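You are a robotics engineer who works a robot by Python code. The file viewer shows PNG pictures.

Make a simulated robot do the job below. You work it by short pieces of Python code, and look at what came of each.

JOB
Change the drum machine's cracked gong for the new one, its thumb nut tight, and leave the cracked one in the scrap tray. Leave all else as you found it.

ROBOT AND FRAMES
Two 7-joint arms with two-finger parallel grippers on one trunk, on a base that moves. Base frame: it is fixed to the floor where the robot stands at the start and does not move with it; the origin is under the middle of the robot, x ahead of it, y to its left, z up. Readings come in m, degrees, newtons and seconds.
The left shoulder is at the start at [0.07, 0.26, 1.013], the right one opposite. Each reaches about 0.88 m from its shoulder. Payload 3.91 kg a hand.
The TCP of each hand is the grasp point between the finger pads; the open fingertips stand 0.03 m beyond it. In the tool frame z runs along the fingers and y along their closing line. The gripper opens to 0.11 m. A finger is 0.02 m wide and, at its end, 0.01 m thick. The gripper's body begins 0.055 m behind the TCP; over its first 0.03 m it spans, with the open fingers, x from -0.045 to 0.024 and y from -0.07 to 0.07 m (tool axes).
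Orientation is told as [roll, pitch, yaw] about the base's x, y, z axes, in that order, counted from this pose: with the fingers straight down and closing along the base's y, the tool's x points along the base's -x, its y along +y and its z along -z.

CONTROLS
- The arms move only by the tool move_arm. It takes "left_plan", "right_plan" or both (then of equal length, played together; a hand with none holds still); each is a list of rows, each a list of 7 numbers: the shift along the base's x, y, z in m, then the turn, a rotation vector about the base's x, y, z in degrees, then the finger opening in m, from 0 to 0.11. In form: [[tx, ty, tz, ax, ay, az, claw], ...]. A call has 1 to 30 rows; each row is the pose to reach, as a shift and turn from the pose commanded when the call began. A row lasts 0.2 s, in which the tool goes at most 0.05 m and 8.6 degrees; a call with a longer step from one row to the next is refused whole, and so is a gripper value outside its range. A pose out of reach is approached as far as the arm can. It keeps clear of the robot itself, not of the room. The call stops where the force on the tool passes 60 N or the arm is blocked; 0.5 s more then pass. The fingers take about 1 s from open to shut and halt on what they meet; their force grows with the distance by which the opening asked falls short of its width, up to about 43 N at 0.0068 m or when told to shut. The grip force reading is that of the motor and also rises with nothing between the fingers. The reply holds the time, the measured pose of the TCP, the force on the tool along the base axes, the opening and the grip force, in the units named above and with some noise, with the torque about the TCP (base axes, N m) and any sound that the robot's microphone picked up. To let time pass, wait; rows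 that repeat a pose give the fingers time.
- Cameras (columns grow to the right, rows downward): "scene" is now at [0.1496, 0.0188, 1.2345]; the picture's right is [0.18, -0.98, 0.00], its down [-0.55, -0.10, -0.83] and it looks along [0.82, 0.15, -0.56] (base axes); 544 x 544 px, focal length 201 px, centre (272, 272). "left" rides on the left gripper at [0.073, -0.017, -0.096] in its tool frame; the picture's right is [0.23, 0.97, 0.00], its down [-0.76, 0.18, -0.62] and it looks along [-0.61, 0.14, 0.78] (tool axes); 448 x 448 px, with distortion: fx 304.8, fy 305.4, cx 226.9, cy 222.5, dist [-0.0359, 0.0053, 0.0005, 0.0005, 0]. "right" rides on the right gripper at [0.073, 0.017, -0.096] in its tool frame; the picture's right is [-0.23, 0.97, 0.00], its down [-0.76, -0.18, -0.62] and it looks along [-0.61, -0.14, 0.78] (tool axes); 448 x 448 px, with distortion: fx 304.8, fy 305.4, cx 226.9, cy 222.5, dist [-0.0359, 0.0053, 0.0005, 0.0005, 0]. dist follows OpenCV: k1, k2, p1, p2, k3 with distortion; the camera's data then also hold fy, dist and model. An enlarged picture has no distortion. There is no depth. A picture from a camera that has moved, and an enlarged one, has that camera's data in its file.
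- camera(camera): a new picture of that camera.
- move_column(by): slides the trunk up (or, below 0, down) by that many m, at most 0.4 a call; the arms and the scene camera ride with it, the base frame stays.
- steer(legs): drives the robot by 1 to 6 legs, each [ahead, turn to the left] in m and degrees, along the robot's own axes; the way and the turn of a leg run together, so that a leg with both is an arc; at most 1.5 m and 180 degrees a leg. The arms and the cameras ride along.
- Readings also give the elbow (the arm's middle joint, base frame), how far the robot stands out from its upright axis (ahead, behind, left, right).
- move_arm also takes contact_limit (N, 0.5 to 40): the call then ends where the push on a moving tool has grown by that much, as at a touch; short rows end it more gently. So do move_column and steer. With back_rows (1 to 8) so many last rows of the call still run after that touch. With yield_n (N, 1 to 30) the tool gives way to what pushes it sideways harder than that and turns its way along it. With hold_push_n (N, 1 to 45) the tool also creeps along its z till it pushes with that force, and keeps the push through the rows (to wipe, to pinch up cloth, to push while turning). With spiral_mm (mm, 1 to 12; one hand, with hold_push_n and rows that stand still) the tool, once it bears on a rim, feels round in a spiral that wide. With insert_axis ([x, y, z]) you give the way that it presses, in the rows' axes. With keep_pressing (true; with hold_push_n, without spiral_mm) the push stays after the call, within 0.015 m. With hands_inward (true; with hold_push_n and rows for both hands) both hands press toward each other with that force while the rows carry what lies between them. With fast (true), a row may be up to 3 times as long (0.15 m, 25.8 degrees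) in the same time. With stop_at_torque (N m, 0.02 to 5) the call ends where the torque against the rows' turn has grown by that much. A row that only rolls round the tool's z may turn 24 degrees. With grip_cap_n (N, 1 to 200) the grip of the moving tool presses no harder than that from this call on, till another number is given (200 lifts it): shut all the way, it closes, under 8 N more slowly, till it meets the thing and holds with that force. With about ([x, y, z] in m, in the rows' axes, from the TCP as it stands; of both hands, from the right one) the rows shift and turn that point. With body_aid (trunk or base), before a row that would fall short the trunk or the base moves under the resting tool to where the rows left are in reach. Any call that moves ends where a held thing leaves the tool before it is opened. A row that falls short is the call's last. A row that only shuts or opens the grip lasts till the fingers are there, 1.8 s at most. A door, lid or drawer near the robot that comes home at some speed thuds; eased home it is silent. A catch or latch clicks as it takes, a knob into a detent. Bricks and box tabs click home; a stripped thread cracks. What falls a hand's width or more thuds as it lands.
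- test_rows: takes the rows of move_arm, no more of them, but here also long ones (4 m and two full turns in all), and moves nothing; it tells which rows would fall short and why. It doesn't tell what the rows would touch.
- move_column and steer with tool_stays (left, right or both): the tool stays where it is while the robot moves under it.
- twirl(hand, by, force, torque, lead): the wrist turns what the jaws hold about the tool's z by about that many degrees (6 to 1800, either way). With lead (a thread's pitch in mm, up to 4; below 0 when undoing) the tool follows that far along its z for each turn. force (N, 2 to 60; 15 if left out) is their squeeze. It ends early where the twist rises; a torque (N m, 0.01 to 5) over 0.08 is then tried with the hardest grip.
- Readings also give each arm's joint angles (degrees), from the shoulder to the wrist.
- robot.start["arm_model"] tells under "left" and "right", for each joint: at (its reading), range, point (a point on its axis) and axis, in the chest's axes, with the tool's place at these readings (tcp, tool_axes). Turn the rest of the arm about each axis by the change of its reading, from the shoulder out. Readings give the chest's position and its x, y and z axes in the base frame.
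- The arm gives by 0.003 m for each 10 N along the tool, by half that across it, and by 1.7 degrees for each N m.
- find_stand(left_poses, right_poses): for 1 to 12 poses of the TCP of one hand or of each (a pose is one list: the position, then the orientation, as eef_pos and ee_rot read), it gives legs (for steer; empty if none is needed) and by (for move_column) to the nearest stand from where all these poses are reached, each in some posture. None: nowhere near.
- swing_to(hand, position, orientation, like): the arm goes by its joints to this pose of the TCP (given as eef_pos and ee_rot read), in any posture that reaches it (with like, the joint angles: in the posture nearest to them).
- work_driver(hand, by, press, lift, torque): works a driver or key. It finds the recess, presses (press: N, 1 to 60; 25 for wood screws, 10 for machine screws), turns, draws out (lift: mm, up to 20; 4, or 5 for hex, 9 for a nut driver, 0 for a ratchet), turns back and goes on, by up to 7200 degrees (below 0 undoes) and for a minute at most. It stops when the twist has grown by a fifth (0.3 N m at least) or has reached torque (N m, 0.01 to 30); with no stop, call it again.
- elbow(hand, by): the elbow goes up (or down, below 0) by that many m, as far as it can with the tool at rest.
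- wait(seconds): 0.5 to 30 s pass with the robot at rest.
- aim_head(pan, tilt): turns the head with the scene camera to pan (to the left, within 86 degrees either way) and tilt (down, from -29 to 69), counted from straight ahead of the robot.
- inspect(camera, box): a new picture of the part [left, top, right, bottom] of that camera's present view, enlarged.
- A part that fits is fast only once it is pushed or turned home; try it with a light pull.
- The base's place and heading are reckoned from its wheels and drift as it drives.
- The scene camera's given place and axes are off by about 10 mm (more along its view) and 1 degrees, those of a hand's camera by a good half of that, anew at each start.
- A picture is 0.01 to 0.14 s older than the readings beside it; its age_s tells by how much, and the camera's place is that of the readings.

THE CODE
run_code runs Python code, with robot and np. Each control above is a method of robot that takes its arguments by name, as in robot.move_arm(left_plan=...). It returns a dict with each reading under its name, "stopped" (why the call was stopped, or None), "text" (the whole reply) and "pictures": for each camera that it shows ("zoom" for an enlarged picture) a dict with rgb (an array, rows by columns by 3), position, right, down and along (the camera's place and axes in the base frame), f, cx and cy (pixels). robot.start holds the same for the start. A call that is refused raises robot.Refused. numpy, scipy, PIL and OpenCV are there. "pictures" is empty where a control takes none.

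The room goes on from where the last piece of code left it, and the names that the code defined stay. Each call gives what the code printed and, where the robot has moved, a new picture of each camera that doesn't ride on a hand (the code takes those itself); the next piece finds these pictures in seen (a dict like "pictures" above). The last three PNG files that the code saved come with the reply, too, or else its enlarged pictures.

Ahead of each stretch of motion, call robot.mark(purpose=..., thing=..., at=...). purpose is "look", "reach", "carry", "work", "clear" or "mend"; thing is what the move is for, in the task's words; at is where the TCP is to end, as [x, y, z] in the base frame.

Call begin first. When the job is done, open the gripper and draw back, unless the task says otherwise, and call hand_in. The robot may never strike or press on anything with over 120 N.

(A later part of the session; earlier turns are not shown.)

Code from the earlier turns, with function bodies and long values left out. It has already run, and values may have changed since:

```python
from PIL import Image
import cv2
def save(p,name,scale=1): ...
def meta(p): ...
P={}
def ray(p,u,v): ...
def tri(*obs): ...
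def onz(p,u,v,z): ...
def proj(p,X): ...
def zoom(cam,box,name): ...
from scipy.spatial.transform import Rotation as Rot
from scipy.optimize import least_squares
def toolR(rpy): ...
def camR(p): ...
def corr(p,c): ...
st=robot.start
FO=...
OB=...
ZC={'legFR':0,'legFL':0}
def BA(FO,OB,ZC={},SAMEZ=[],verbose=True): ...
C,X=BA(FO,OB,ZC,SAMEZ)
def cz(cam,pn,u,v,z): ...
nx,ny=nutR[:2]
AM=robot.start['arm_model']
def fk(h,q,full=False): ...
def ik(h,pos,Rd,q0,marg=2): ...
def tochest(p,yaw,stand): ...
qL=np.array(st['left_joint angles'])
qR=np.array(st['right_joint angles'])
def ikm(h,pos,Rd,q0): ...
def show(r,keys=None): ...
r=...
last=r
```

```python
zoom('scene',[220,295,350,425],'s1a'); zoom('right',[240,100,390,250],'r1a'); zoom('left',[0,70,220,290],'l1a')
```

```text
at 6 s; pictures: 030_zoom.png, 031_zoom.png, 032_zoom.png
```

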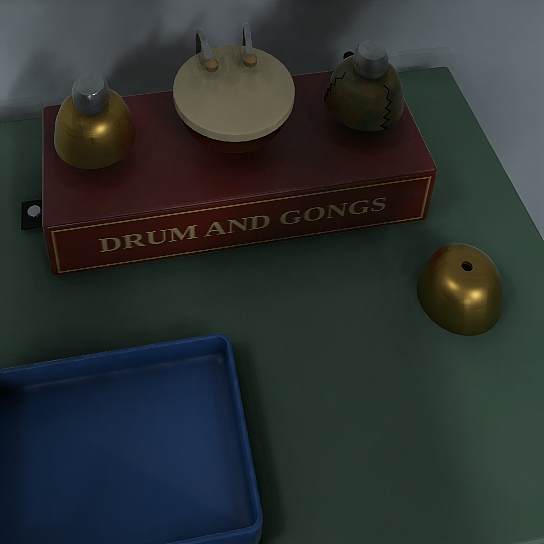

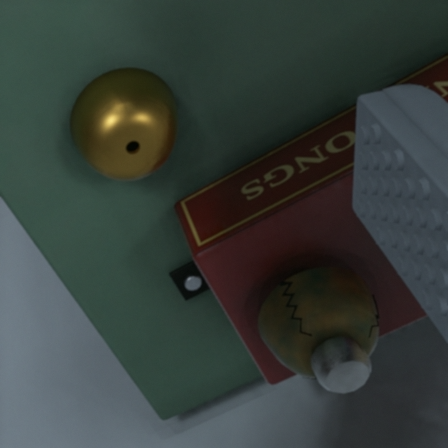

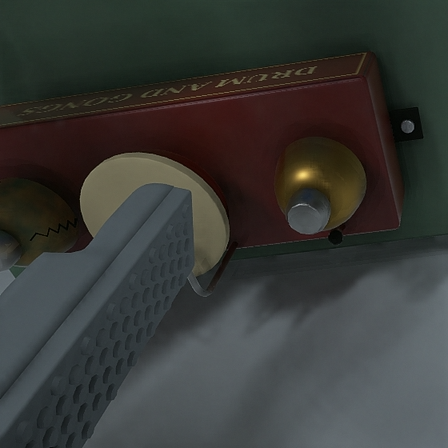

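```python
zoom('scene',[270,290,360,380],'s1b'); zoom('right',[310,170,385,245],'r1b'); zoom('left',[120,120,195,195],'l1b')
```

```text
at 6 s; pictures: 033_zoom.png, 034_zoom.png, 035_zoom.png
```

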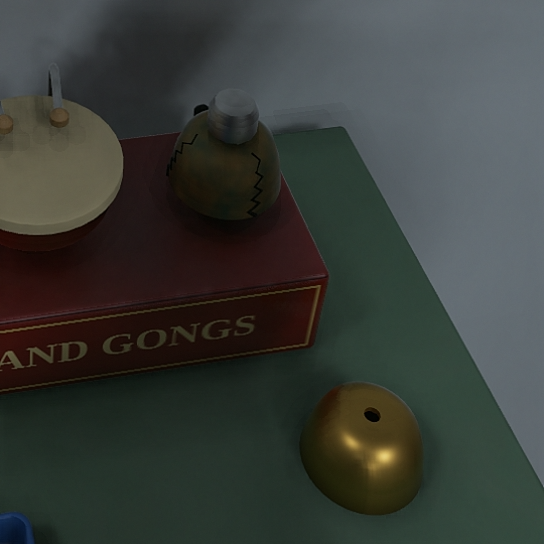

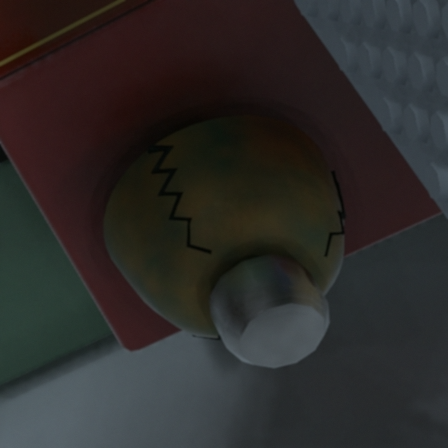

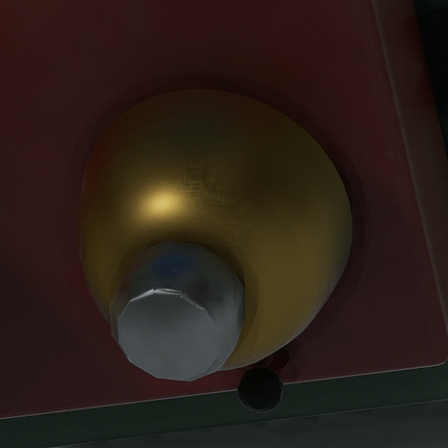

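```python
OB['nutL']+=[('left','l1b',168,334),('scene','s1a',90,85)]
OB['screw']+=[('left','l1a',408,127),('scene','s1a',34,211)]
OB['boxFL']+=[('left','l1a',362,78),('scene','s1a',43,226)]
OB['boxBL']+=[('left','l1a',399,228),('scene','s1a',43,107)]
OB['boxFLb']+=[('left','l1a',371,52),('scene','s1a',52,277)]
OB['hole']+=[('right','r1a',133,147),('scene','s1b',372,414)]
OB['nutR']=[('scene','zs2',236,102),('scene','s1b',234,102),('right','r1b',283,336)]
OB['boxFR']=[('scene','zs2',331,279),('scene','s1b',327,276),('right','r1a',193,256)]
OB['boxFRb']=[('scene','zs2',317,366),('scene','s1b',314,347),('right','r1a',176,206)]
OB['tabBR']=[('scene','zs2',343,199),('scene','s1b',343,127),('right','r1a',163,420)]
OB['crack1']=[('scene','zs2',253,151),('scene','s1b',252,153),('right','r1b',210,252)]
OB['crack2']=[('scene','zs2',198,139),('scene','s1b',196,135),('right','r1b',326,255),('left','l1a',30,240)]
OB['hamL']=[('left','zl0',271,342),('left','l1b',261,389)]
OB.pop('tabFR')
SAMEZ=[['tabBL','boxFLb','boxFRb','tabBR'],['boxFL','boxBL','boxFR'],['nutL','nutR']]
STAND0={'scene0','left0','right0','zs0','zs1','zs2','zl0','zr0','zsa','zsb','zl1','zr1','zlf1','zlf2','zrf1','zrf2'}
def BA(FO,OB,ZC={},SAMEZ=[],verbose=True,extra=None):
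    cams=['scene','left','right']; names=list(OB)
    X0=[tri(*[(corr(P[o[1]],C[o[0]]),o[2],o[3]) for o in OB[n]])[0] for n in names]
    x0=np.concatenate([np.concatenate([C[c] for c in cams]),[0.01,0.03],[0,0,0],np.ravel(X0)])
    def res(x,det=False):
        Cc={c:x[6*i:6*i+6] for i,c in enumerate(cams)}; hw,tz=x[18:20]; od=x[20:23]; X=dict(zip(names,x[23:].reshape(-1,3)))
        r=[];D=[];cache={}
        def cp(c,pn):
            if pn not in cache: cache[pn]=corr(P[pn],Cc[c])
            return cache[pn]
        for c in cams:
            s=1 if c=='scene' else 0.6
            r+=list(Cc[c][:3]/(np.array([.008,.008,.012])*s))+list(Cc[c][3:]/(np.radians(0.8)*s))
        r+=[(hw-.01)/.0005,(tz-.03)/.001]+list(od/[.003,.003,.005])
        Ro=Rot.from_euler('z',od[2]).as_matrix()
        for c,pn,u,v,T,sx,sy,g in FO:
            p=P[pn]; Xw=T[0]+T[1]@np.array([sx*hw,sy*g/2,tz]); e=(proj(cp(c,pn),Xw)-[u,v])/p['f']*300
            r+=list(e/1.0); D.append((pn,e.round(1)))
        for n in names:
            for o in OB[n]:
                c,pn,u,v=o[:4]; p=P[pn]; Xw=X[n]
                if pn in STAND0: Xw=Ro@Xw+[od[0],od[1],0]
                e=(proj(cp(c,pn),Xw)-[u,v])/p['f']*300
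                r+=list(e/(o[4] if len(o)>4 else 0.7)); D.append((n,pn,e.round(1)))
            if n in ZC: r.append((X[n][2]-ZC[n])/.005)
        for g in SAMEZ:
            for n in g[1:]: r.append((X[n][2]-X[g[0]][2])/.0015)
        return (Cc,X,D,hw,tz,od) if det else np.array(r)
    s=least_squares(res,x0,loss='soft_l1',x_scale=0.01,max_nfev=30)
    Cc,X,D,hw,tz,od=res(s.x,True)
    if verbose:
        for c in Cc: print(c,(Cc[c][:3]*1000).round(1),np.degrees(Cc[c][3:]).round(2))
        print('hw,tz',round(hw,4),round(tz,4),'od',od.round(4))
        for n in X: print(n,X[n].round(4))
        print([d for d in D if np.abs(d[-1]).max()>1.0])
    return Cc,X
C,X=BA(FO,OB,ZC,SAMEZ)
```

```text
scene [  0.8 -10.7 -12.5] [ 0.09 -0.57 -0.34]
left [  3.5 -12.7   6.2] [0.25 0.14 0.13]
right [-7.2  0.8 -1.2] [-0.55  0.01 -0.14]
hw,tz 0.0097 0.0301 od [ 0.0008 -0.0003  0.0006]
nutL [0.6743 0.1808 0.9259]
screw [0.6571 0.2305 0.8002]
boxFL [0.6093 0.1975 0.8553]
boxBL [0.7106 0.2365 0.855 ]
boxFLb [0.6098 0.1974 0.7989]
tabBL [0.7226 0.3263 0.7983]
hole [ 0.6516 -0.0845  0.8311]
lab1 [0.4643 0.0589 0.8032]
lab2 [0.4661 0.0602 0.8178]
legFR [ 0.5512 -0.1592  0.0014]
legFL [0.4251 0.1817 0.0022]
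nutR [ 0.7465 -0.0069  0.9259]
boxFR [ 0.7085 -0.0627  0.8545]
boxFRb [ 0.7094 -0.063   0.7982]
tabBR [ 0.8763 -0.0839  0.7977]
crack1 [ 0.7329 -0.0182  0.9065]
crack2 [0.7389 0.009  0.9079]
hamL [0.7095 0.1952 0.8845]
[('zrf2', array([-0.1,  1.4])), ('zsa', array([-2. , -0.4])), ('boxFL', 'zl1', array([0.4, 1.2])), ('hole', 'r1a', array([1.1, 0. ])), ('legFR', 'zr1', array([-2.9,  0.3])), ('legFR', 'scene0', array([-4.4,  0.1])), ('legFL', 'scene0', array([-6.4,  0.1]))]
at 6 s; pictures: none, as the robot has not moved
```

```python
def circ(img,p,c,r,col=(0,255,0),sc=2,axis=None):
    a=np.linspace(0,2*np.pi,73)
    Rr=np.eye(3) if axis is None else axis
    pts=np.array([proj(p,np.array(c)+Rr@np.array([r*np.cos(t),r*np.sin(t),0])) for t in a])
    cv2.polylines(img,[np.round(((pts+0.5)*sc-0.5)*16).astype(np.int32)],True,col,1,cv2.LINE_AA,4)
def base(pn,sc=2,gain=1.6):
    im=np.clip(np.asarray(P[pn]['rgb']).astype(float)*gain,0,255).astype(np.uint8)
    return cv2.resize(im,None,fx=sc,fy=sc,interpolation=cv2.INTER_CUBIC)
def ov(cam,pn,cs,sc=2,gain=1.6):
    im=base(pn,sc,gain); p=corr(P[pn],C[cam])
    for c in cs: circ(im,p,c[0],c[1],c[2] if len(c)>2 else (0,255,0),sc,c[3] if len(c)>3 else None)
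    return im
def model(n): 
    return [(n,0.0095),(n-[0,0,0.002],0.011),(n-[0,0,0.016],0.011,(255,0,0)),(n-[0,0,0.049],0.028,(0,200,255))]
h=X['hole']
a=ov('left','zl0',model(X['nutL'])); b=ov('right','r1b',model(X['nutR']))
Image.fromarray(np.hstack([a,b])).save('o1.png')
a=ov('scene','zs2',model(X['nutR'])+[(h,0.0035),(h-[0,0,0.033],0.028)]); Image.fromarray(a).save('o2.png')
a=ov('right','zr0',[(h,0.0035),(h-[0,0,0.033],0.028)]);b=ov('right','r1a',[(h,0.0035),(h-[0,0,0.033],0.028)]); Image.fromarray(np.hstack([a,b])).save('o3.png')
```

```text
at 6 s; pictures: o1.png, o2.png, o3.png
```

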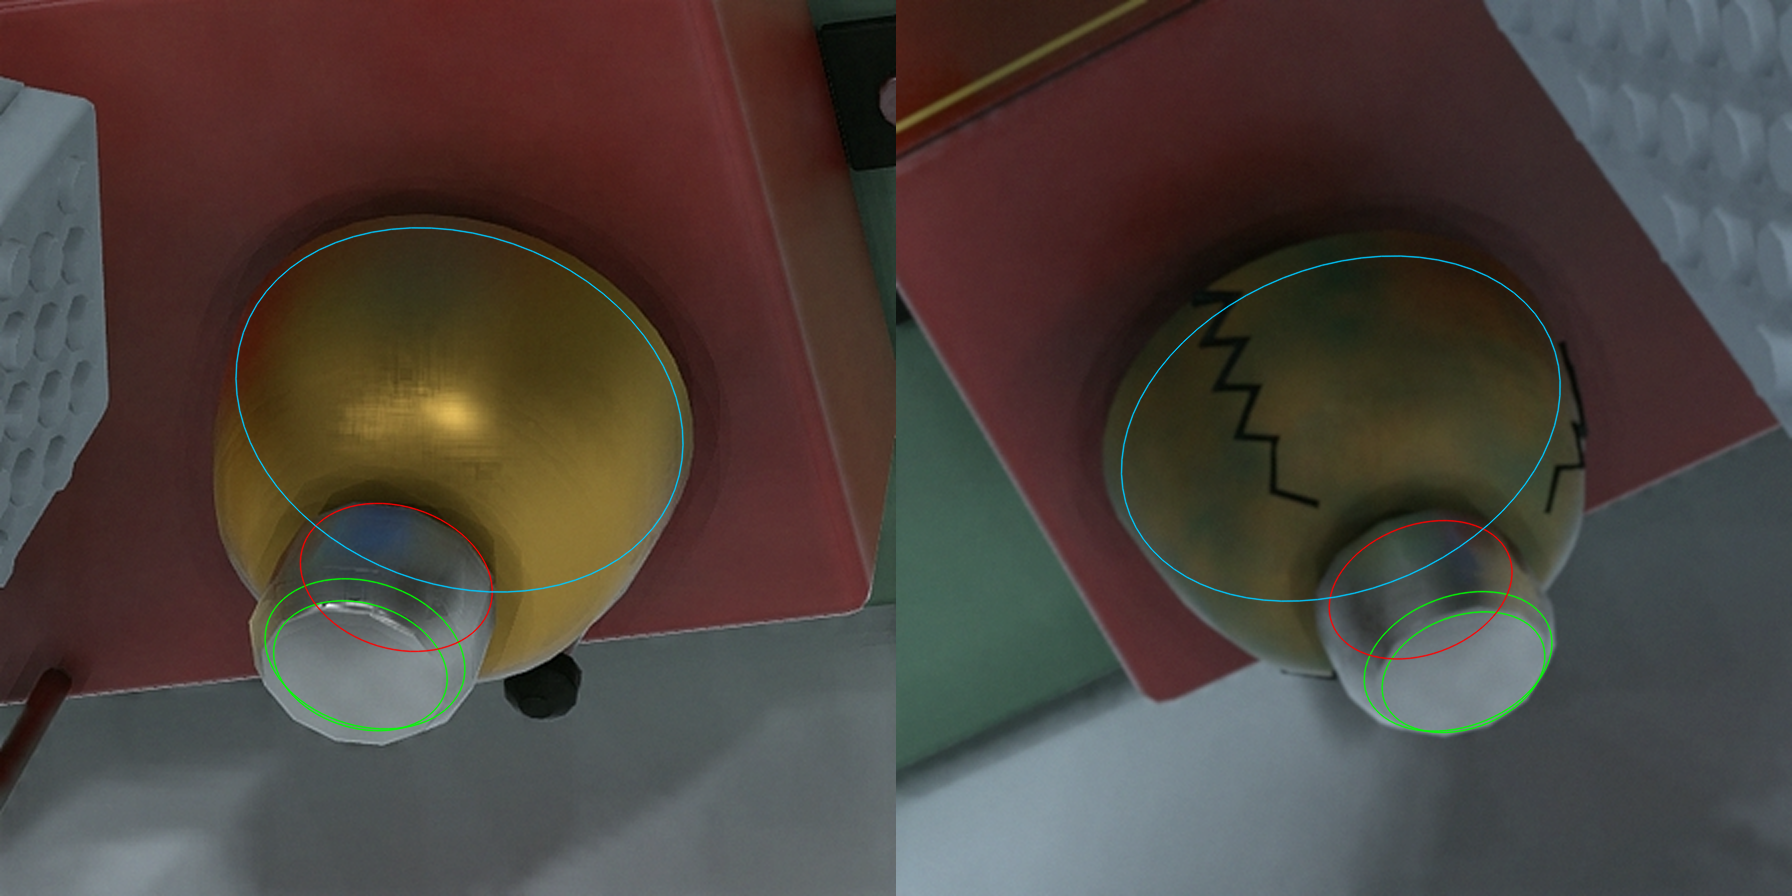

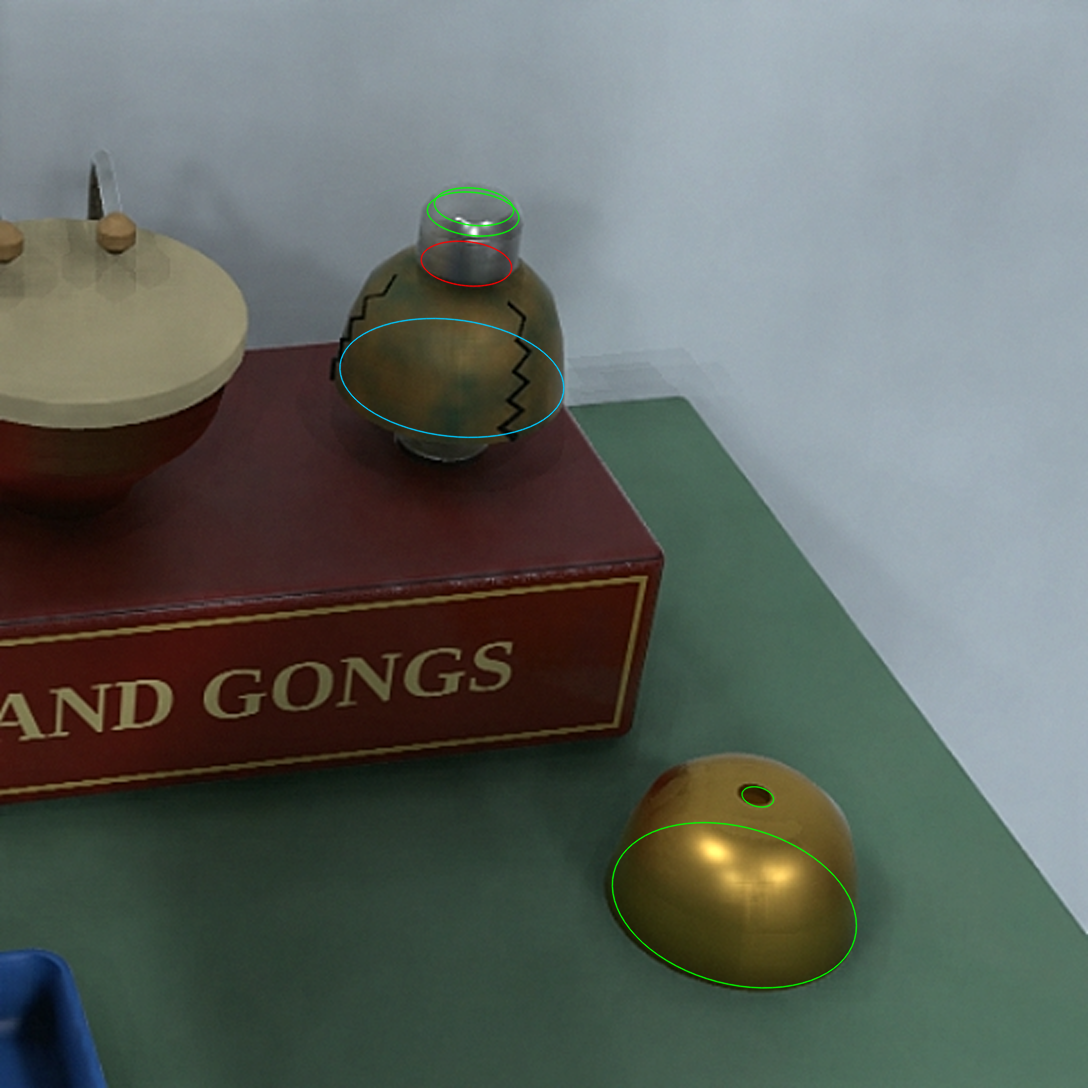

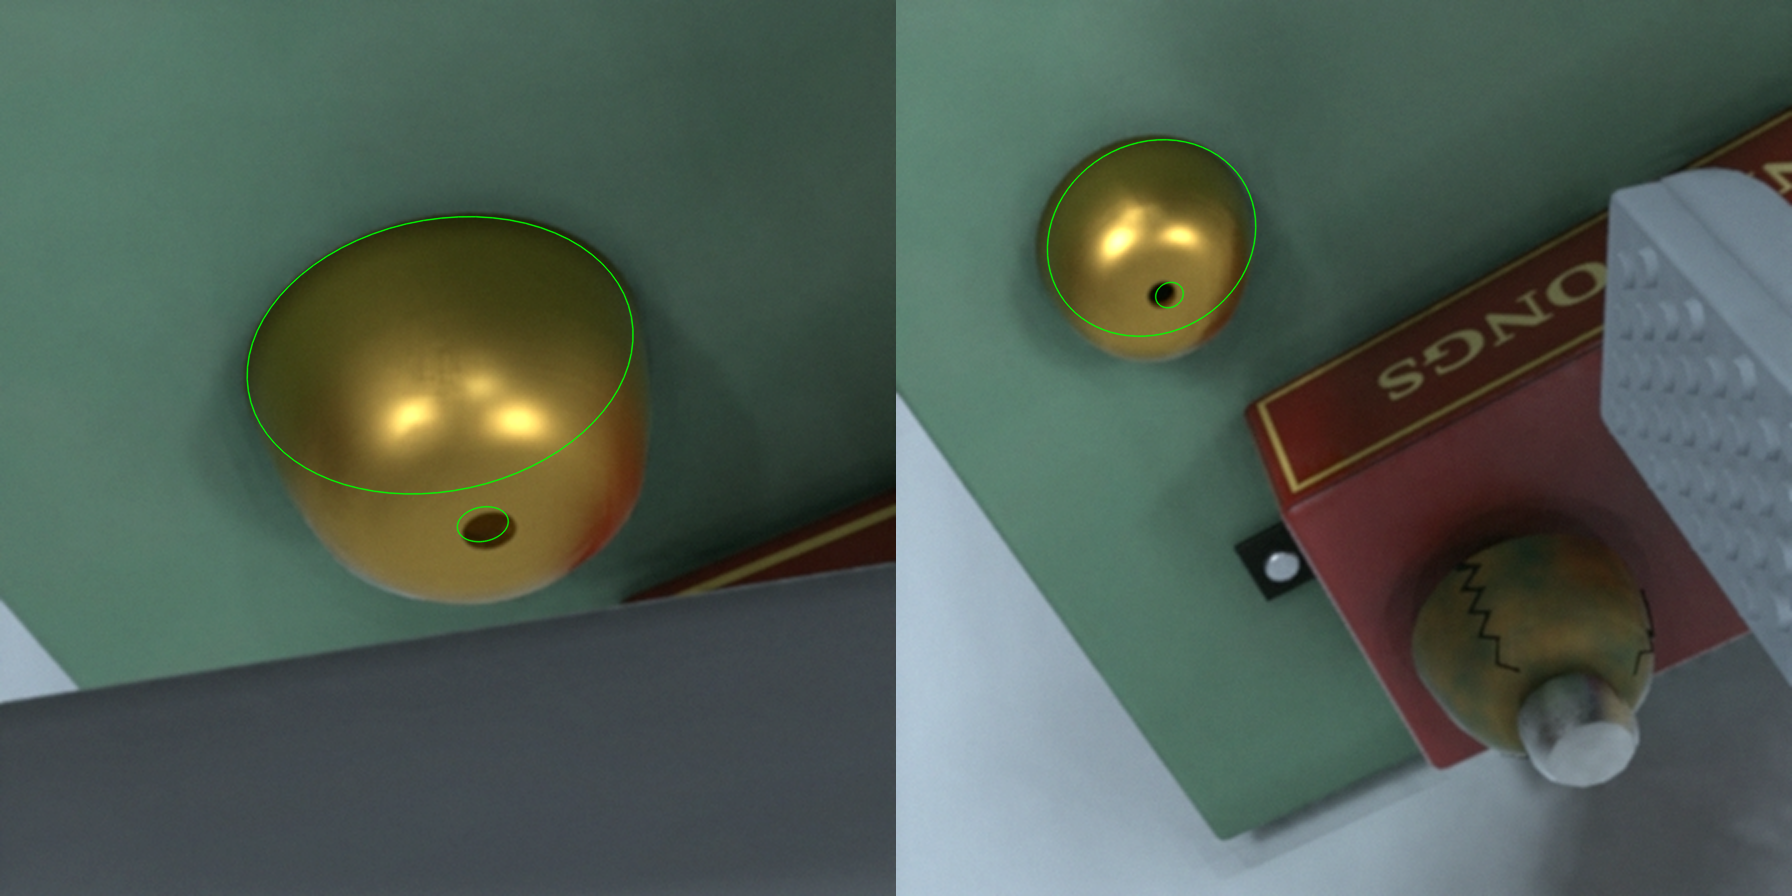

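```python
nv=np.array([X['boxFL'][1]-X['boxFR'][1],-(X['boxFL'][0]-X['boxFR'][0]),0]);nv/=np.linalg.norm(nv);print(nv,np.degrees(np.arctan2(nv[1],nv[0])))
print('post n',X['nutR']@nv,'table back',X['tabBL']@nv,X['tabBR']@nv)
for q in [(483/2,148/2),(890/2,96/2)]: print('skirt foot',cz('left','left1',*q,0)@nv)
for q in [(200,418),(100,440),(400,380)]: print('skirt sc',cz('scene','scene1',*q,0)@nv)
print('frame',tri((corr(P['scene0'],C['scene']),165,160),(corr(P['scene1'],C['scene']),133,213))[0]@nv)
cmd={'left':None,'right':None}
def state(r,h): return np.array(r[h+'_eef_pos']),toolR(r[h+'_ee_rot'])
def smooth(s): return s*s*(3-2*s)
def plan(p0,Ra,g0,wps,vmax=0.04,wmax=8.0,ease=True,n=None,gfrac=(0,1)):
    # wps: list of control points (Bezier) ending at target; returns rows
    p1,Rb,g1=wps[-1]; ctrl=[p0]+[np.array(w[0],float) for w in wps]
    def bez(s):
        c=[np.array(k) for k in ctrl]
        while len(c)>1: c=[(1-s)*c[i]+s*c[i+1] for i in range(len(c)-1)]
        return c[0]
    rv=np.degrees(Rot.from_matrix(Rb@Ra.T).as_rotvec())
    for N in ([n] if n else range(2,31)):
        ss=np.linspace(0,1,N+1)
        if ease: ss=0.5*ss+0.5*smooth(ss)
        pts=np.array([bez(s) for s in ss])
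        if np.linalg.norm(np.diff(pts,axis=0),axis=1).max()<=vmax and np.linalg.norm(rv)*np.diff(ss).max()<=wmax: break
    rows=[]
    for s,p in zip(ss[1:],pts[1:]):
        sg=np.clip((s-gfrac[0])/(gfrac[1]-gfrac[0]),0,1)
        rows.append([*(p-p0),*(rv*s),g0+(g1-g0)*sg])
    return [[float(v) for v in r] for r in rows]
pR,RR=state(last,'right')
tgt=np.array([X['nutR'][0],X['nutR'][1],0.985])
rows=plan(pR,RR,0.11,[([0.70,-0.05,1.10],),(tgt,toolR([0,0,-95]),0.045)])
print(len(rows)); print(robot.test_rows(right_plan=rows)['text'])
```

```text
[0.93443557 0.35613222 0.        ] 20.862851762839387
post n 0.6950868604050323 table back 0.791465013272976 0.7889284100439767
skirt foot 0.804915045950993
skirt foot 0.8134702074358553
skirt sc 0.8362724253529932
skirt sc 0.8221839244607829
skirt sc 0.8354780319938374
frame 0.780603134472066
15
every row is in reach
at 6 s; pictures: scene
```

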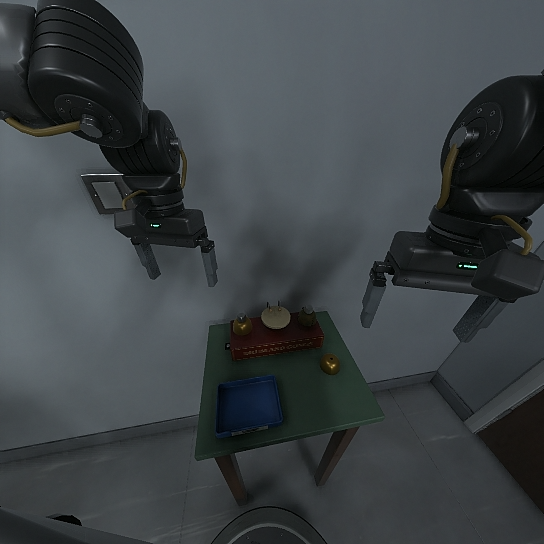

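```python
robot.mark(purpose="reach",thing="thumb nut of the cracked gong",at=[float(X['nutR'][0]),float(X['nutR'][1]),0.9425])
def brief(r,hs=('left','right')):
    print('t',r['time_s'],'stopped:',r['stopped'])
    for h in hs: print(h,r[h+'_eef_pos'],r[h+'_ee_rot'],'F',r[h+'_contact_force'],'T',r[h+'_wrist_torque'],'gap',r[h+'_finger_gap'],'grip',r[h+'_gripper_force'],'q',r[h+'_joint angles'])
    known=('time_s','left_','right_','trunk travel','robot x','stands out','chest ','head pan')
    for ln in r['text'].split('\n'):
        if not ln.startswith(known) or 'mean' in ln: print('  >>',ln)
r=robot.move_arm(right_plan=rows); brief(r); last=r
P['right2']=robot.camera(camera='right')['pictures']['right']; T2=state(r,'right'); g2=r['right_finger_gap']
save(P['right2'],'r2.png',2)
uv=proj(corr(P['right2'],C['right']),X['nutR']); print(uv)
zoom('right',[int(uv[0]-75),int(uv[1]-60),int(uv[0]+75),int(uv[1]+90)],'r2a')
def model(n): 
    return [(n,0.0105),(n-[0,0,0.0015],0.012),(n-[0,0,0.016],0.012,(255,0,0)),(n-[0,0,0.050],0.029,(0,200,255))]
Image.fromarray(ov('right','r2a',model(X['nutR']))).save('o1.png')
```

```text
t 9.1 stopped: None
left [0.5603, 0.243, 1.1535] [0.1, -0.1, -0.3] F [-0.9, 0.2, -0.5] T [-0.01, -0.05, -0.03] gap 0.1101 grip 0.0 q [148.0, 32.8, -111.8, 113.7, -83.4, 48.2, 164.2]
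right [0.7452, -0.007, 0.9866] [0.0, -0.2, -95.2] F [0.6, -0.3, 0.1] T [0.02, 0.0, 0.03] gap 0.0454 grip 0.1 q [117.0, -11.1, -122.0, 57.7, -72.7, 42.0, -107.5]
  >> right joints allow a turn about the tool's z of: [280.0, -90.0]
[240.84301383 147.5260945 ]
at 9 s; pictures: scene, r2.png, o1.png
```

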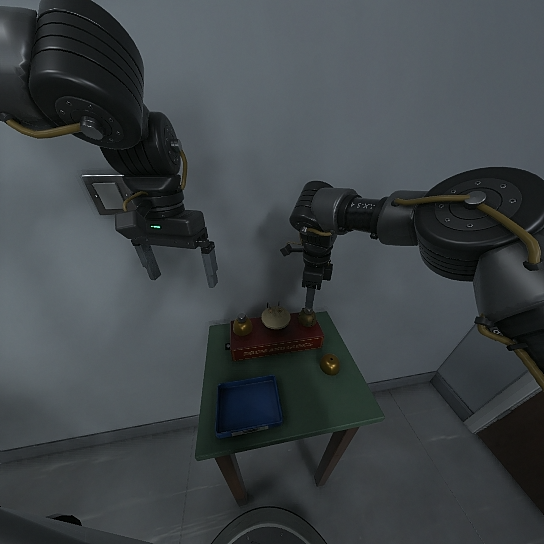

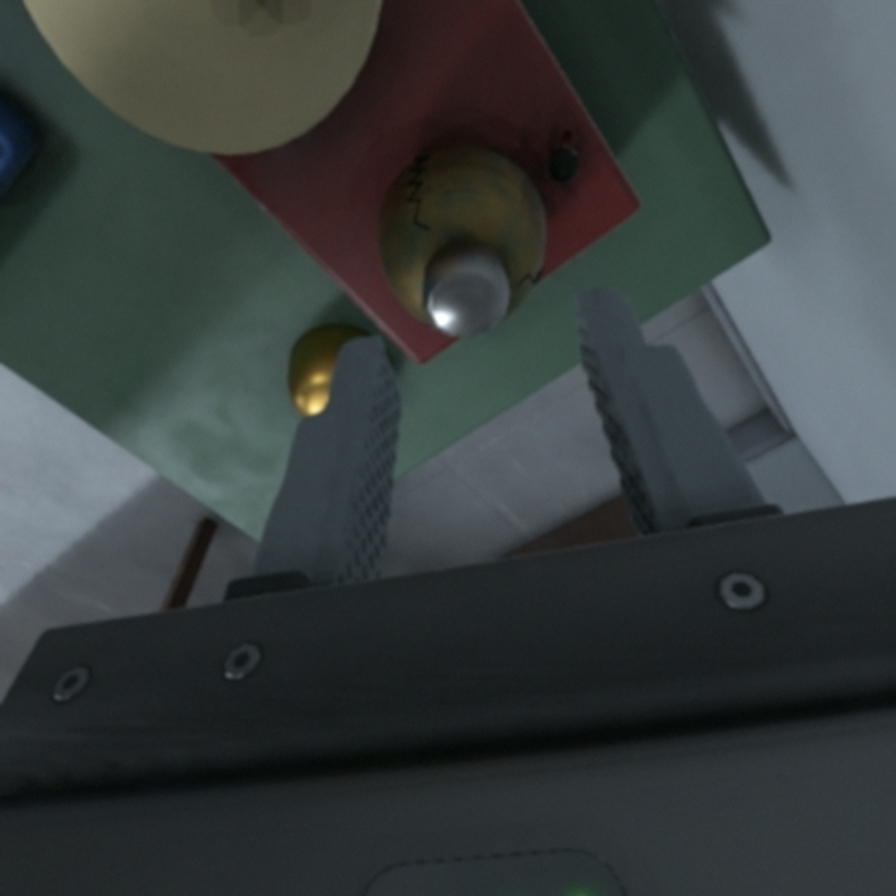

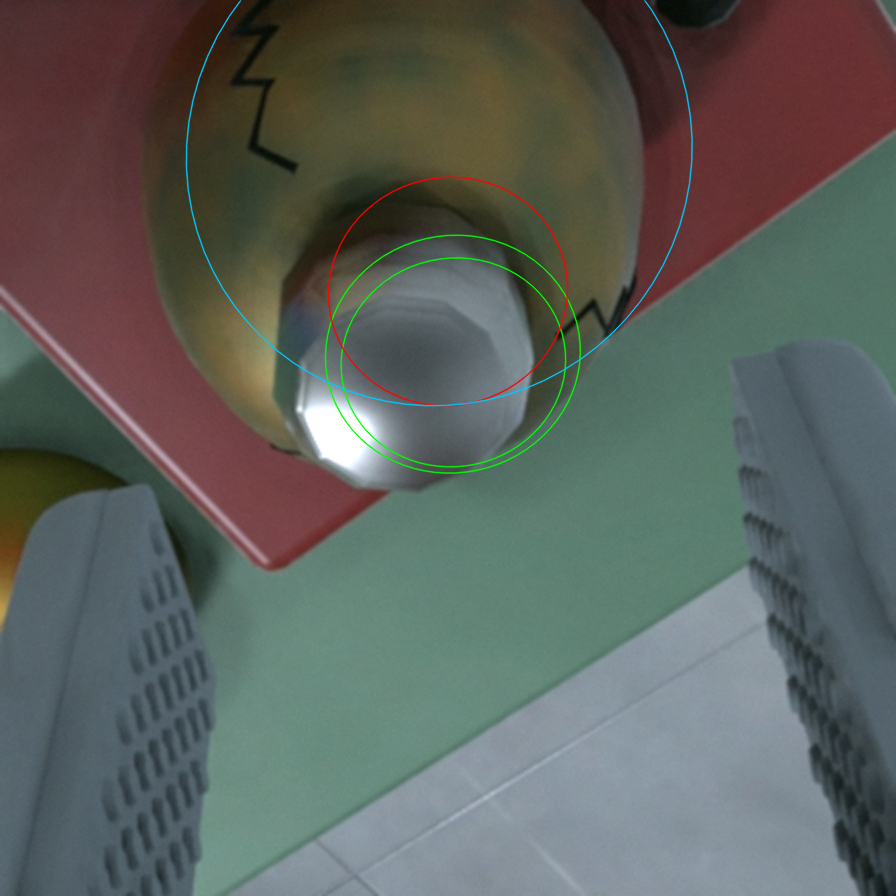

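```python
zoom('right',[260,50,400,190],'r2b'); zoom('scene',[260,220,370,330],'s2a')
OB['nutR']+=[('right','r2a',203,194.5,0.4)]
OB['boxFR']+=[('right','r2a',135.5,284)]
OB['crack2']+=[('right','r2a',148,83.5)]
OB['tabBR']+=[('right','right2',385,119)]
OB['boxBR']=[('right','right2',319.3,102),('right','r1b',130,351)]
FO+=[('right','r2a',75.5,242,T2,1,-1,g2),('right','r2a',364.5,179,T2,1,1,g2)]
C,X=BA(FO,OB,ZC,SAMEZ)
Image.fromarray(ov('right','r2a',model(X['nutR']))).save('o1.png')
save(P['r2b'],'o2.png',2);save(P['s2a'],'o3.png',2)
```

```text
scene [  2.2 -11.5 -12.6] [-0.01 -0.77 -0.21]
left [  3.5 -12.2   6.1] [0.44 0.15 0.21]
right [-8.3  1.8 -1. ] [-0.24  0.33 -0.09]
hw,tz 0.0098 0.0301 od [ 0.0002  0.0007 -0.001 ]
nutL [0.6719 0.1812 0.9281]
screw [0.6549 0.2305 0.8024]
boxFL [0.6076 0.1977 0.8571]
boxBL [0.7082 0.2365 0.857 ]
boxFLb [0.6084 0.1976 0.8001]
tabBL [0.7209 0.3262 0.7991]
hole [ 0.6496 -0.083   0.8323]
lab1 [0.4626 0.0591 0.8058]
lab2 [0.4644 0.0604 0.8202]
legFR [ 0.5485 -0.1507  0.0014]
legFL [0.4215 0.1885 0.0025]
nutR [ 0.7419 -0.0065  0.9289]
boxFR [ 0.7056 -0.0612  0.8563]
boxFRb [ 0.7072 -0.0613  0.7992]
tabBR [ 0.8741 -0.0808  0.7975]
crack1 [ 0.7306 -0.0171  0.9077]
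crack2 [0.7363 0.0099 0.9094]
hamL [0.7069 0.1955 0.8865]
boxBR [ 0.8049 -0.0229  0.8553]
[('zrf1', array([-0.2, -1.3])), ('zsa', array([-1.9, -0.3])), ('r2a', array([-1.1,  1.6])), ('legFR', 'zr1', array([-2.2,  0.3])), ('legFR', 'scene0', array([-6. ,  0.1])), ('legFL', 'scene0', array([-7.7,  0.3]))]
at 9 s; pictures: o1.png, o2.png, o3.png
```

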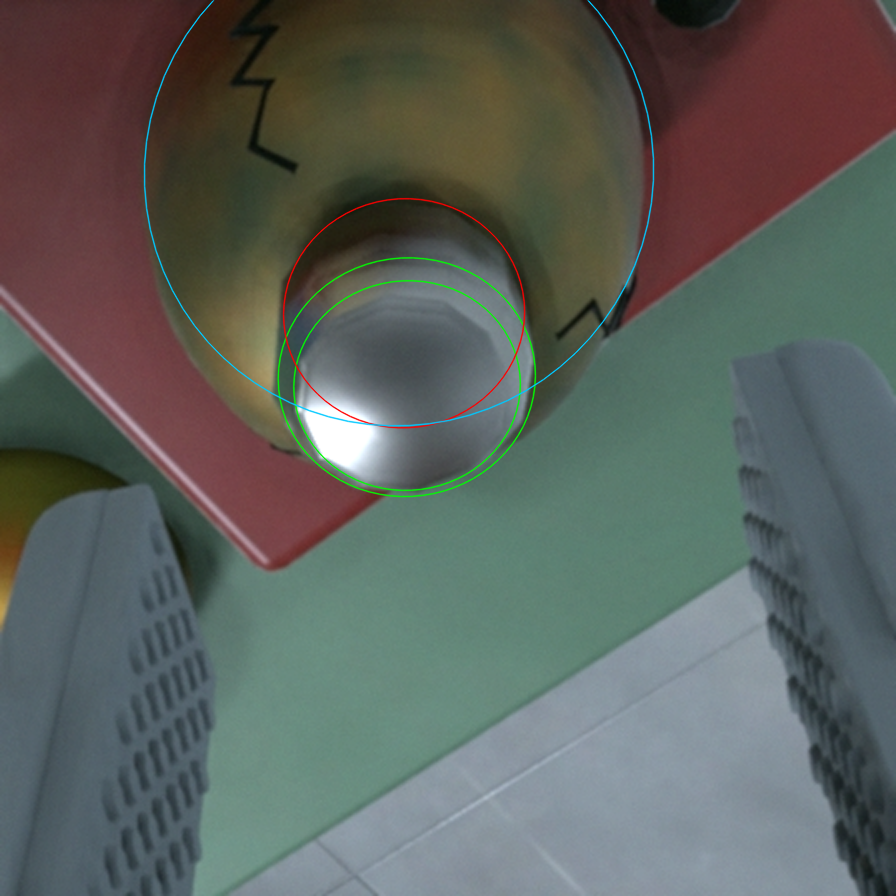

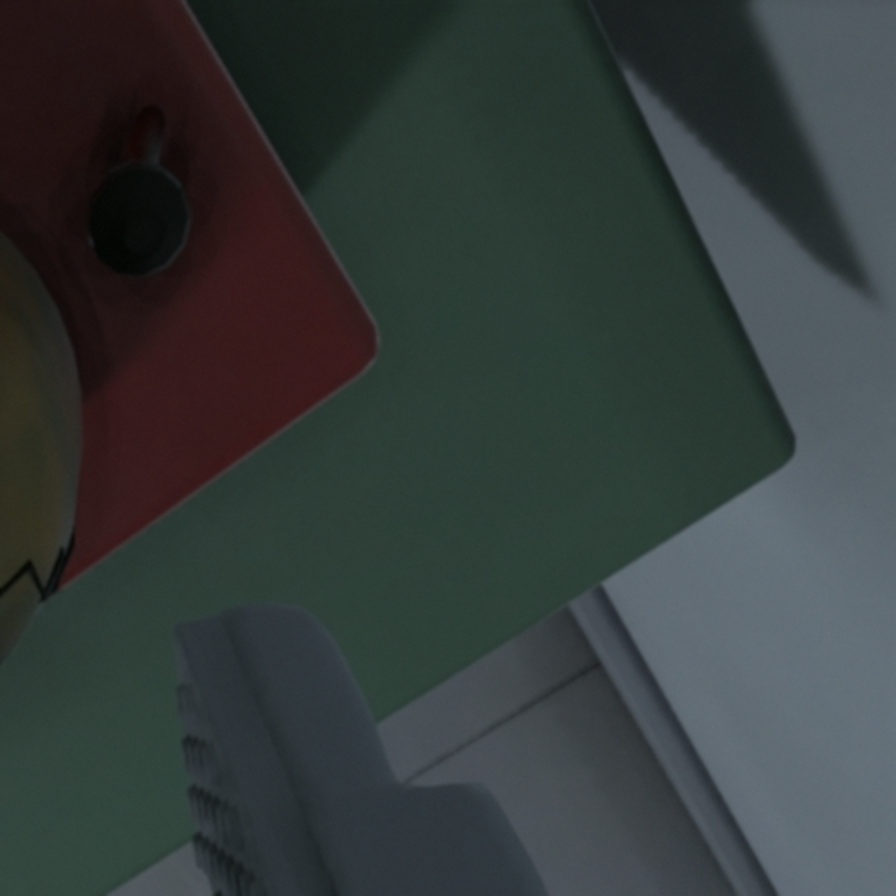

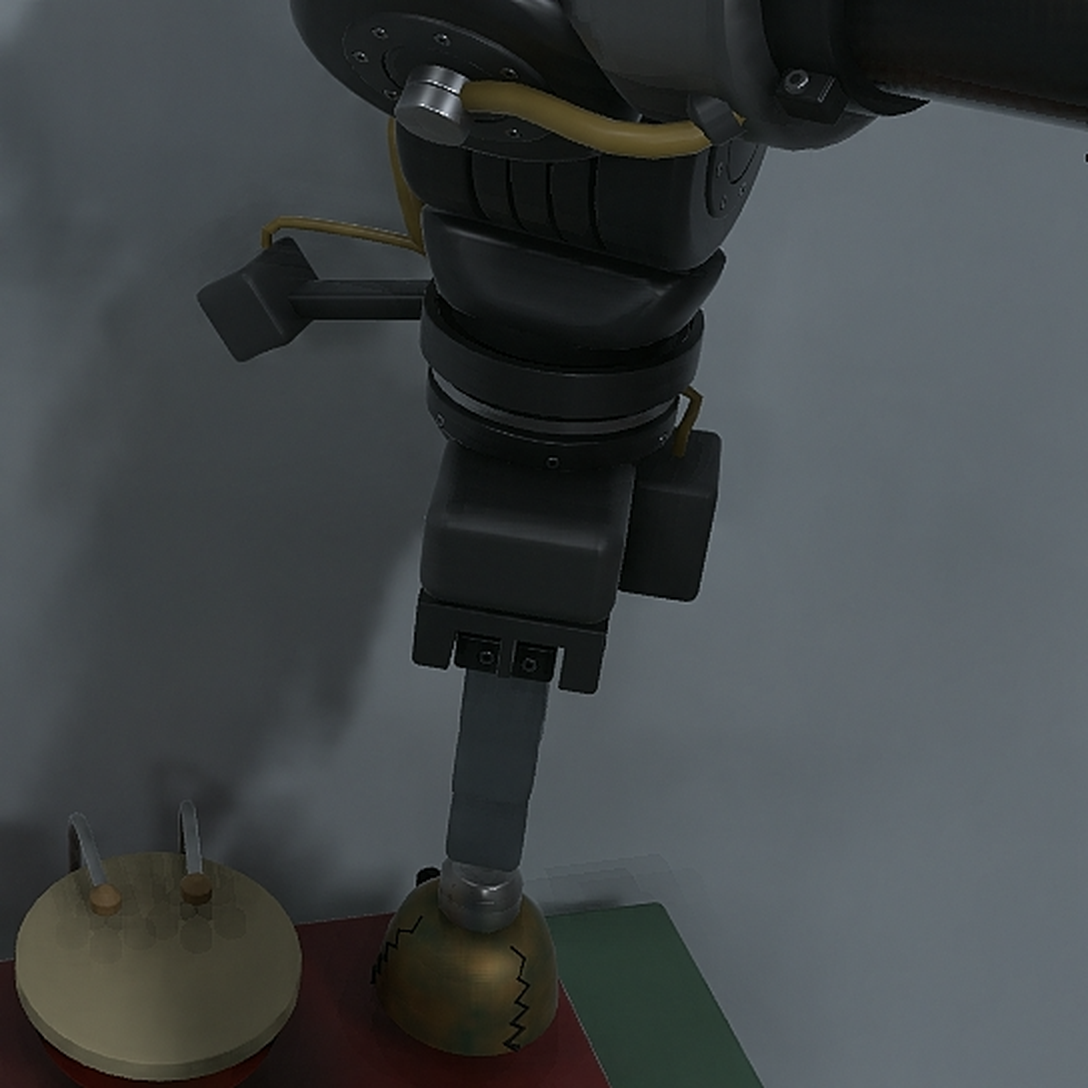

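```python
for k in ('legFR','legFL'): OB.pop(k)
ZC={}
C,X=BA(FO,OB,ZC,SAMEZ,verbose=False); print(X['nutR'],X['hole'])
p=corr(P['s2a'],C['scene'])
print('tip pred',[ (proj(p,T2[0]+T2[1]@np.array([sx*0.01,-(g2/2+0.008),0.03]))*2).round() for sx in (1,-1)],'nut',proj(p,X['nutR'])*2)
pR,RR=state(last,'right')
tgt=X['nutR']+[0,0,0.0165]
rows=plan(pR,RR,0.045,[(tgt,toolR([0,0,-95]),0.036)],n=5)
r=robot.move_arm(right_plan=rows,contact_limit=6); brief(r,['right']); last=r
P['right3']=robot.camera(camera='right')['pictures']['right']; T3=state(r,'right'); g3=r['right_finger_gap']
zoom('right',[165,115,315,265],'r3a'); zoom('scene',[275,280,345,350],'s3a')
Image.fromarray(ov('right','r3a',model(X['nutR']))).save('o1.png')
Image.fromarray(ov('scene','s3a',model(X['nutR']))).save('o2.png')
```

```text
[ 0.74213694 -0.00582167  0.93059339] [ 0.6487719  -0.08242369  0.83527721]
tip pred [array([445., 857.]), array([516., 870.])] nut [480.92381272 864.82535028]
t 11.3 stopped: None
right [0.7424, -0.0056, 0.9447] [-0.3, 0.3, -95.1] F [-1.5, -0.4, -0.3] T [-0.01, 0.0, 0.0] gap 0.036 grip 0.1 q [113.0, -9.5, -120.4, 61.1, -70.2, 36.5, -104.3]
  >> right joints allow a turn about the tool's z of: [280.0, -90.0]
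at 11 s; pictures: scene, o1.png, o2.png
```

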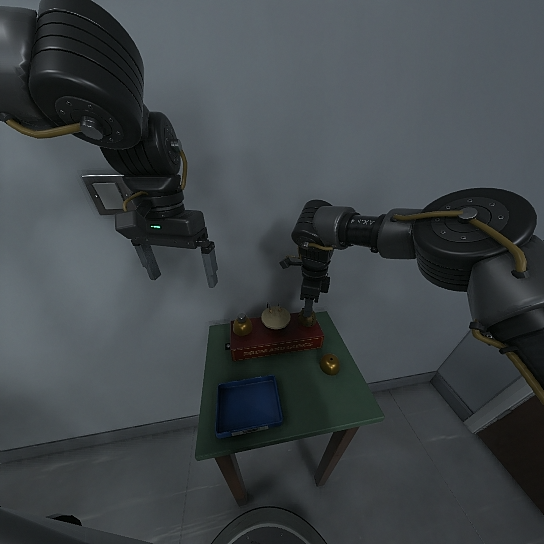

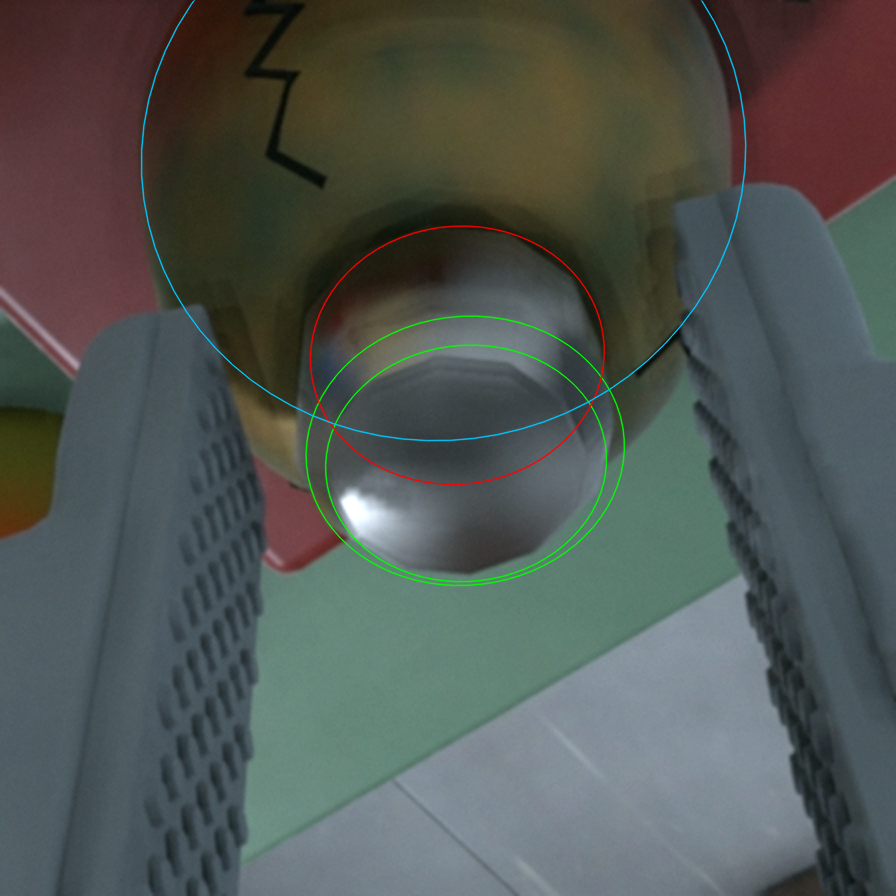

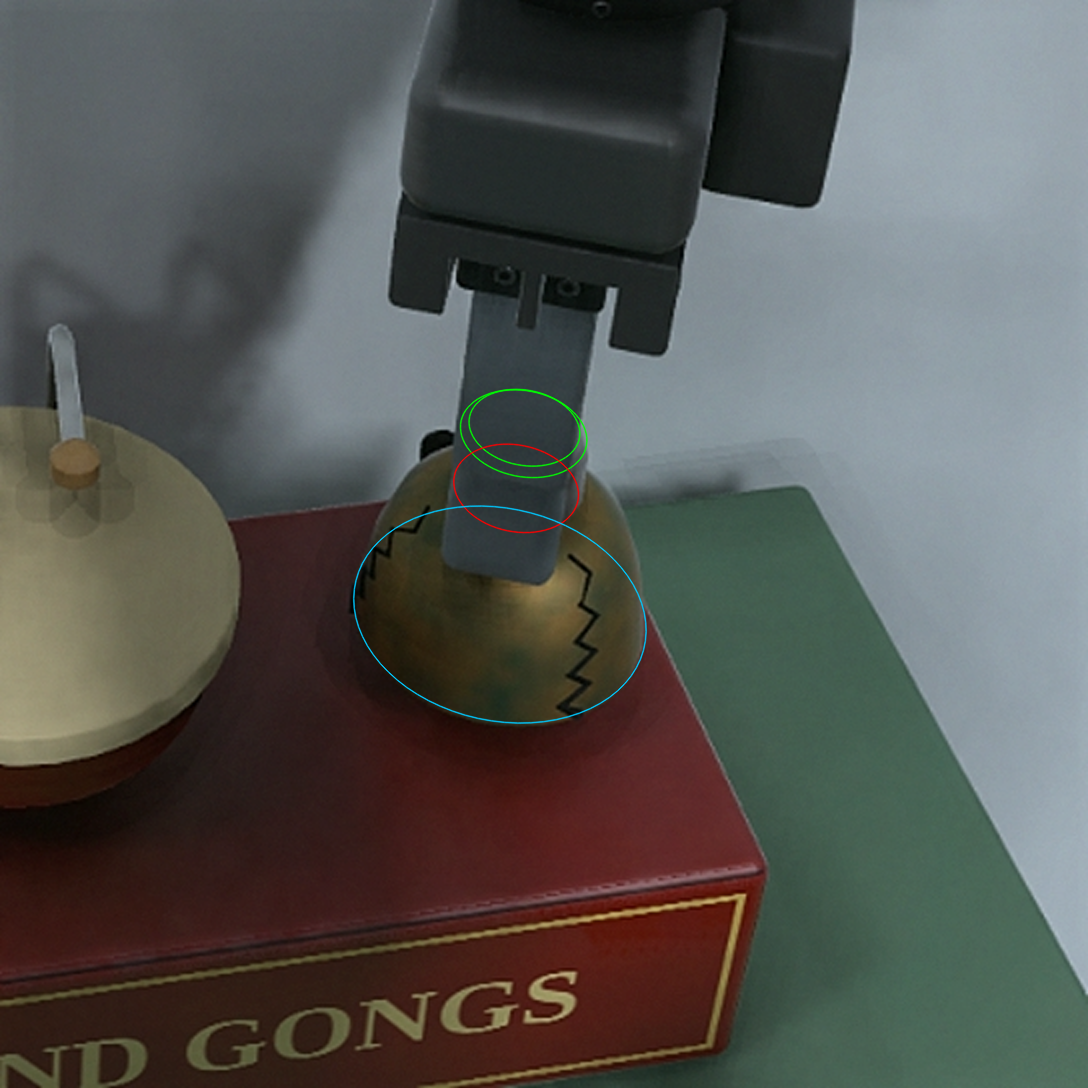

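```python
for q in [(570/2,607/2),(735/2,890/2)]: print('skirt foot',cz('right','r2b',*q,0)@nv)
for z in (0.06,0.08,0.1): print('skirt top at wall',z,cz('right','r2b',603/2,585/2,z)@nv,cz('right','r2b',778/2,890/2,z)@nv)
print('post n',X['nutR']@nv,'table back',X['tabBR']@nv)
# camera housing's outermost corner, from the scene zoom, on the plane through the hand camera
pc=corr(P['s2a'],C['scene']); o,d=ray(pc,197/2,293/2)
camw=np.array(P['right2']['position']); t=(camw[0]-o[0])/d[0]; print('housing corner in tool frame',T2[1].T@(o+t*d-T2[0]))
```

```text
skirt foot 0.7990469641271273
skirt foot 0.7982608976839938
skirt top at wall 0.06 0.8159090019212409 0.8161102970637109
skirt top at wall 0.08 0.8142910694015899 0.8144975980790462
skirt top at wall 0.1 0.8126153065471585 0.8128492858719362
post n 0.6914058668926613 table back 0.7881318747569573
housing corner in tool frame [ 0.09749269  0.01559228 -0.11358465]
at 11 s; pictures: none, as the robot has not moved
```

```python
robot.mark(purpose="work",thing="thumb nut of the cracked gong",at=[0.7424,-0.0056,0.946])
r=robot.twirl(hand="right",by=-360,force=20,torque=0.8,lead=-1.0); brief(r,['right']); last=r
P['right4']=robot.camera(camera='right')['pictures']['right']; T4=state(r,'right'); g4=r['right_finger_gap']
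zoom('right',[165,115,315,265],'r4a'); zoom('scene',[275,280,345,350],'s4a')
Image.fromarray(ov('right','r4a',model(X['nutR']))).save('o1.png')
Image.fromarray(ov('scene','s4a',model(X['nutR']))).save('o2.png')
```

```text
t 42.2 stopped: None
right [0.741, -0.006, 0.9473] [-0.5, 0.1, -94.9] F [-0.6, -0.5, -0.2] T [-0.01, -0.01, 0.03] gap 0.0378 grip 0.2 q [116.0, -10.2, -126.8, 64.3, -62.2, 41.0, -99.3]
  >> left_mean force: [0.02, -0.09, 0.22]
  >> right_mean force: [0.04, -0.16, 0.18]
  >> fingers rolled: -360.0
  >> strokes: 3
at 42 s; pictures: scene, o1.png, o2.png
```

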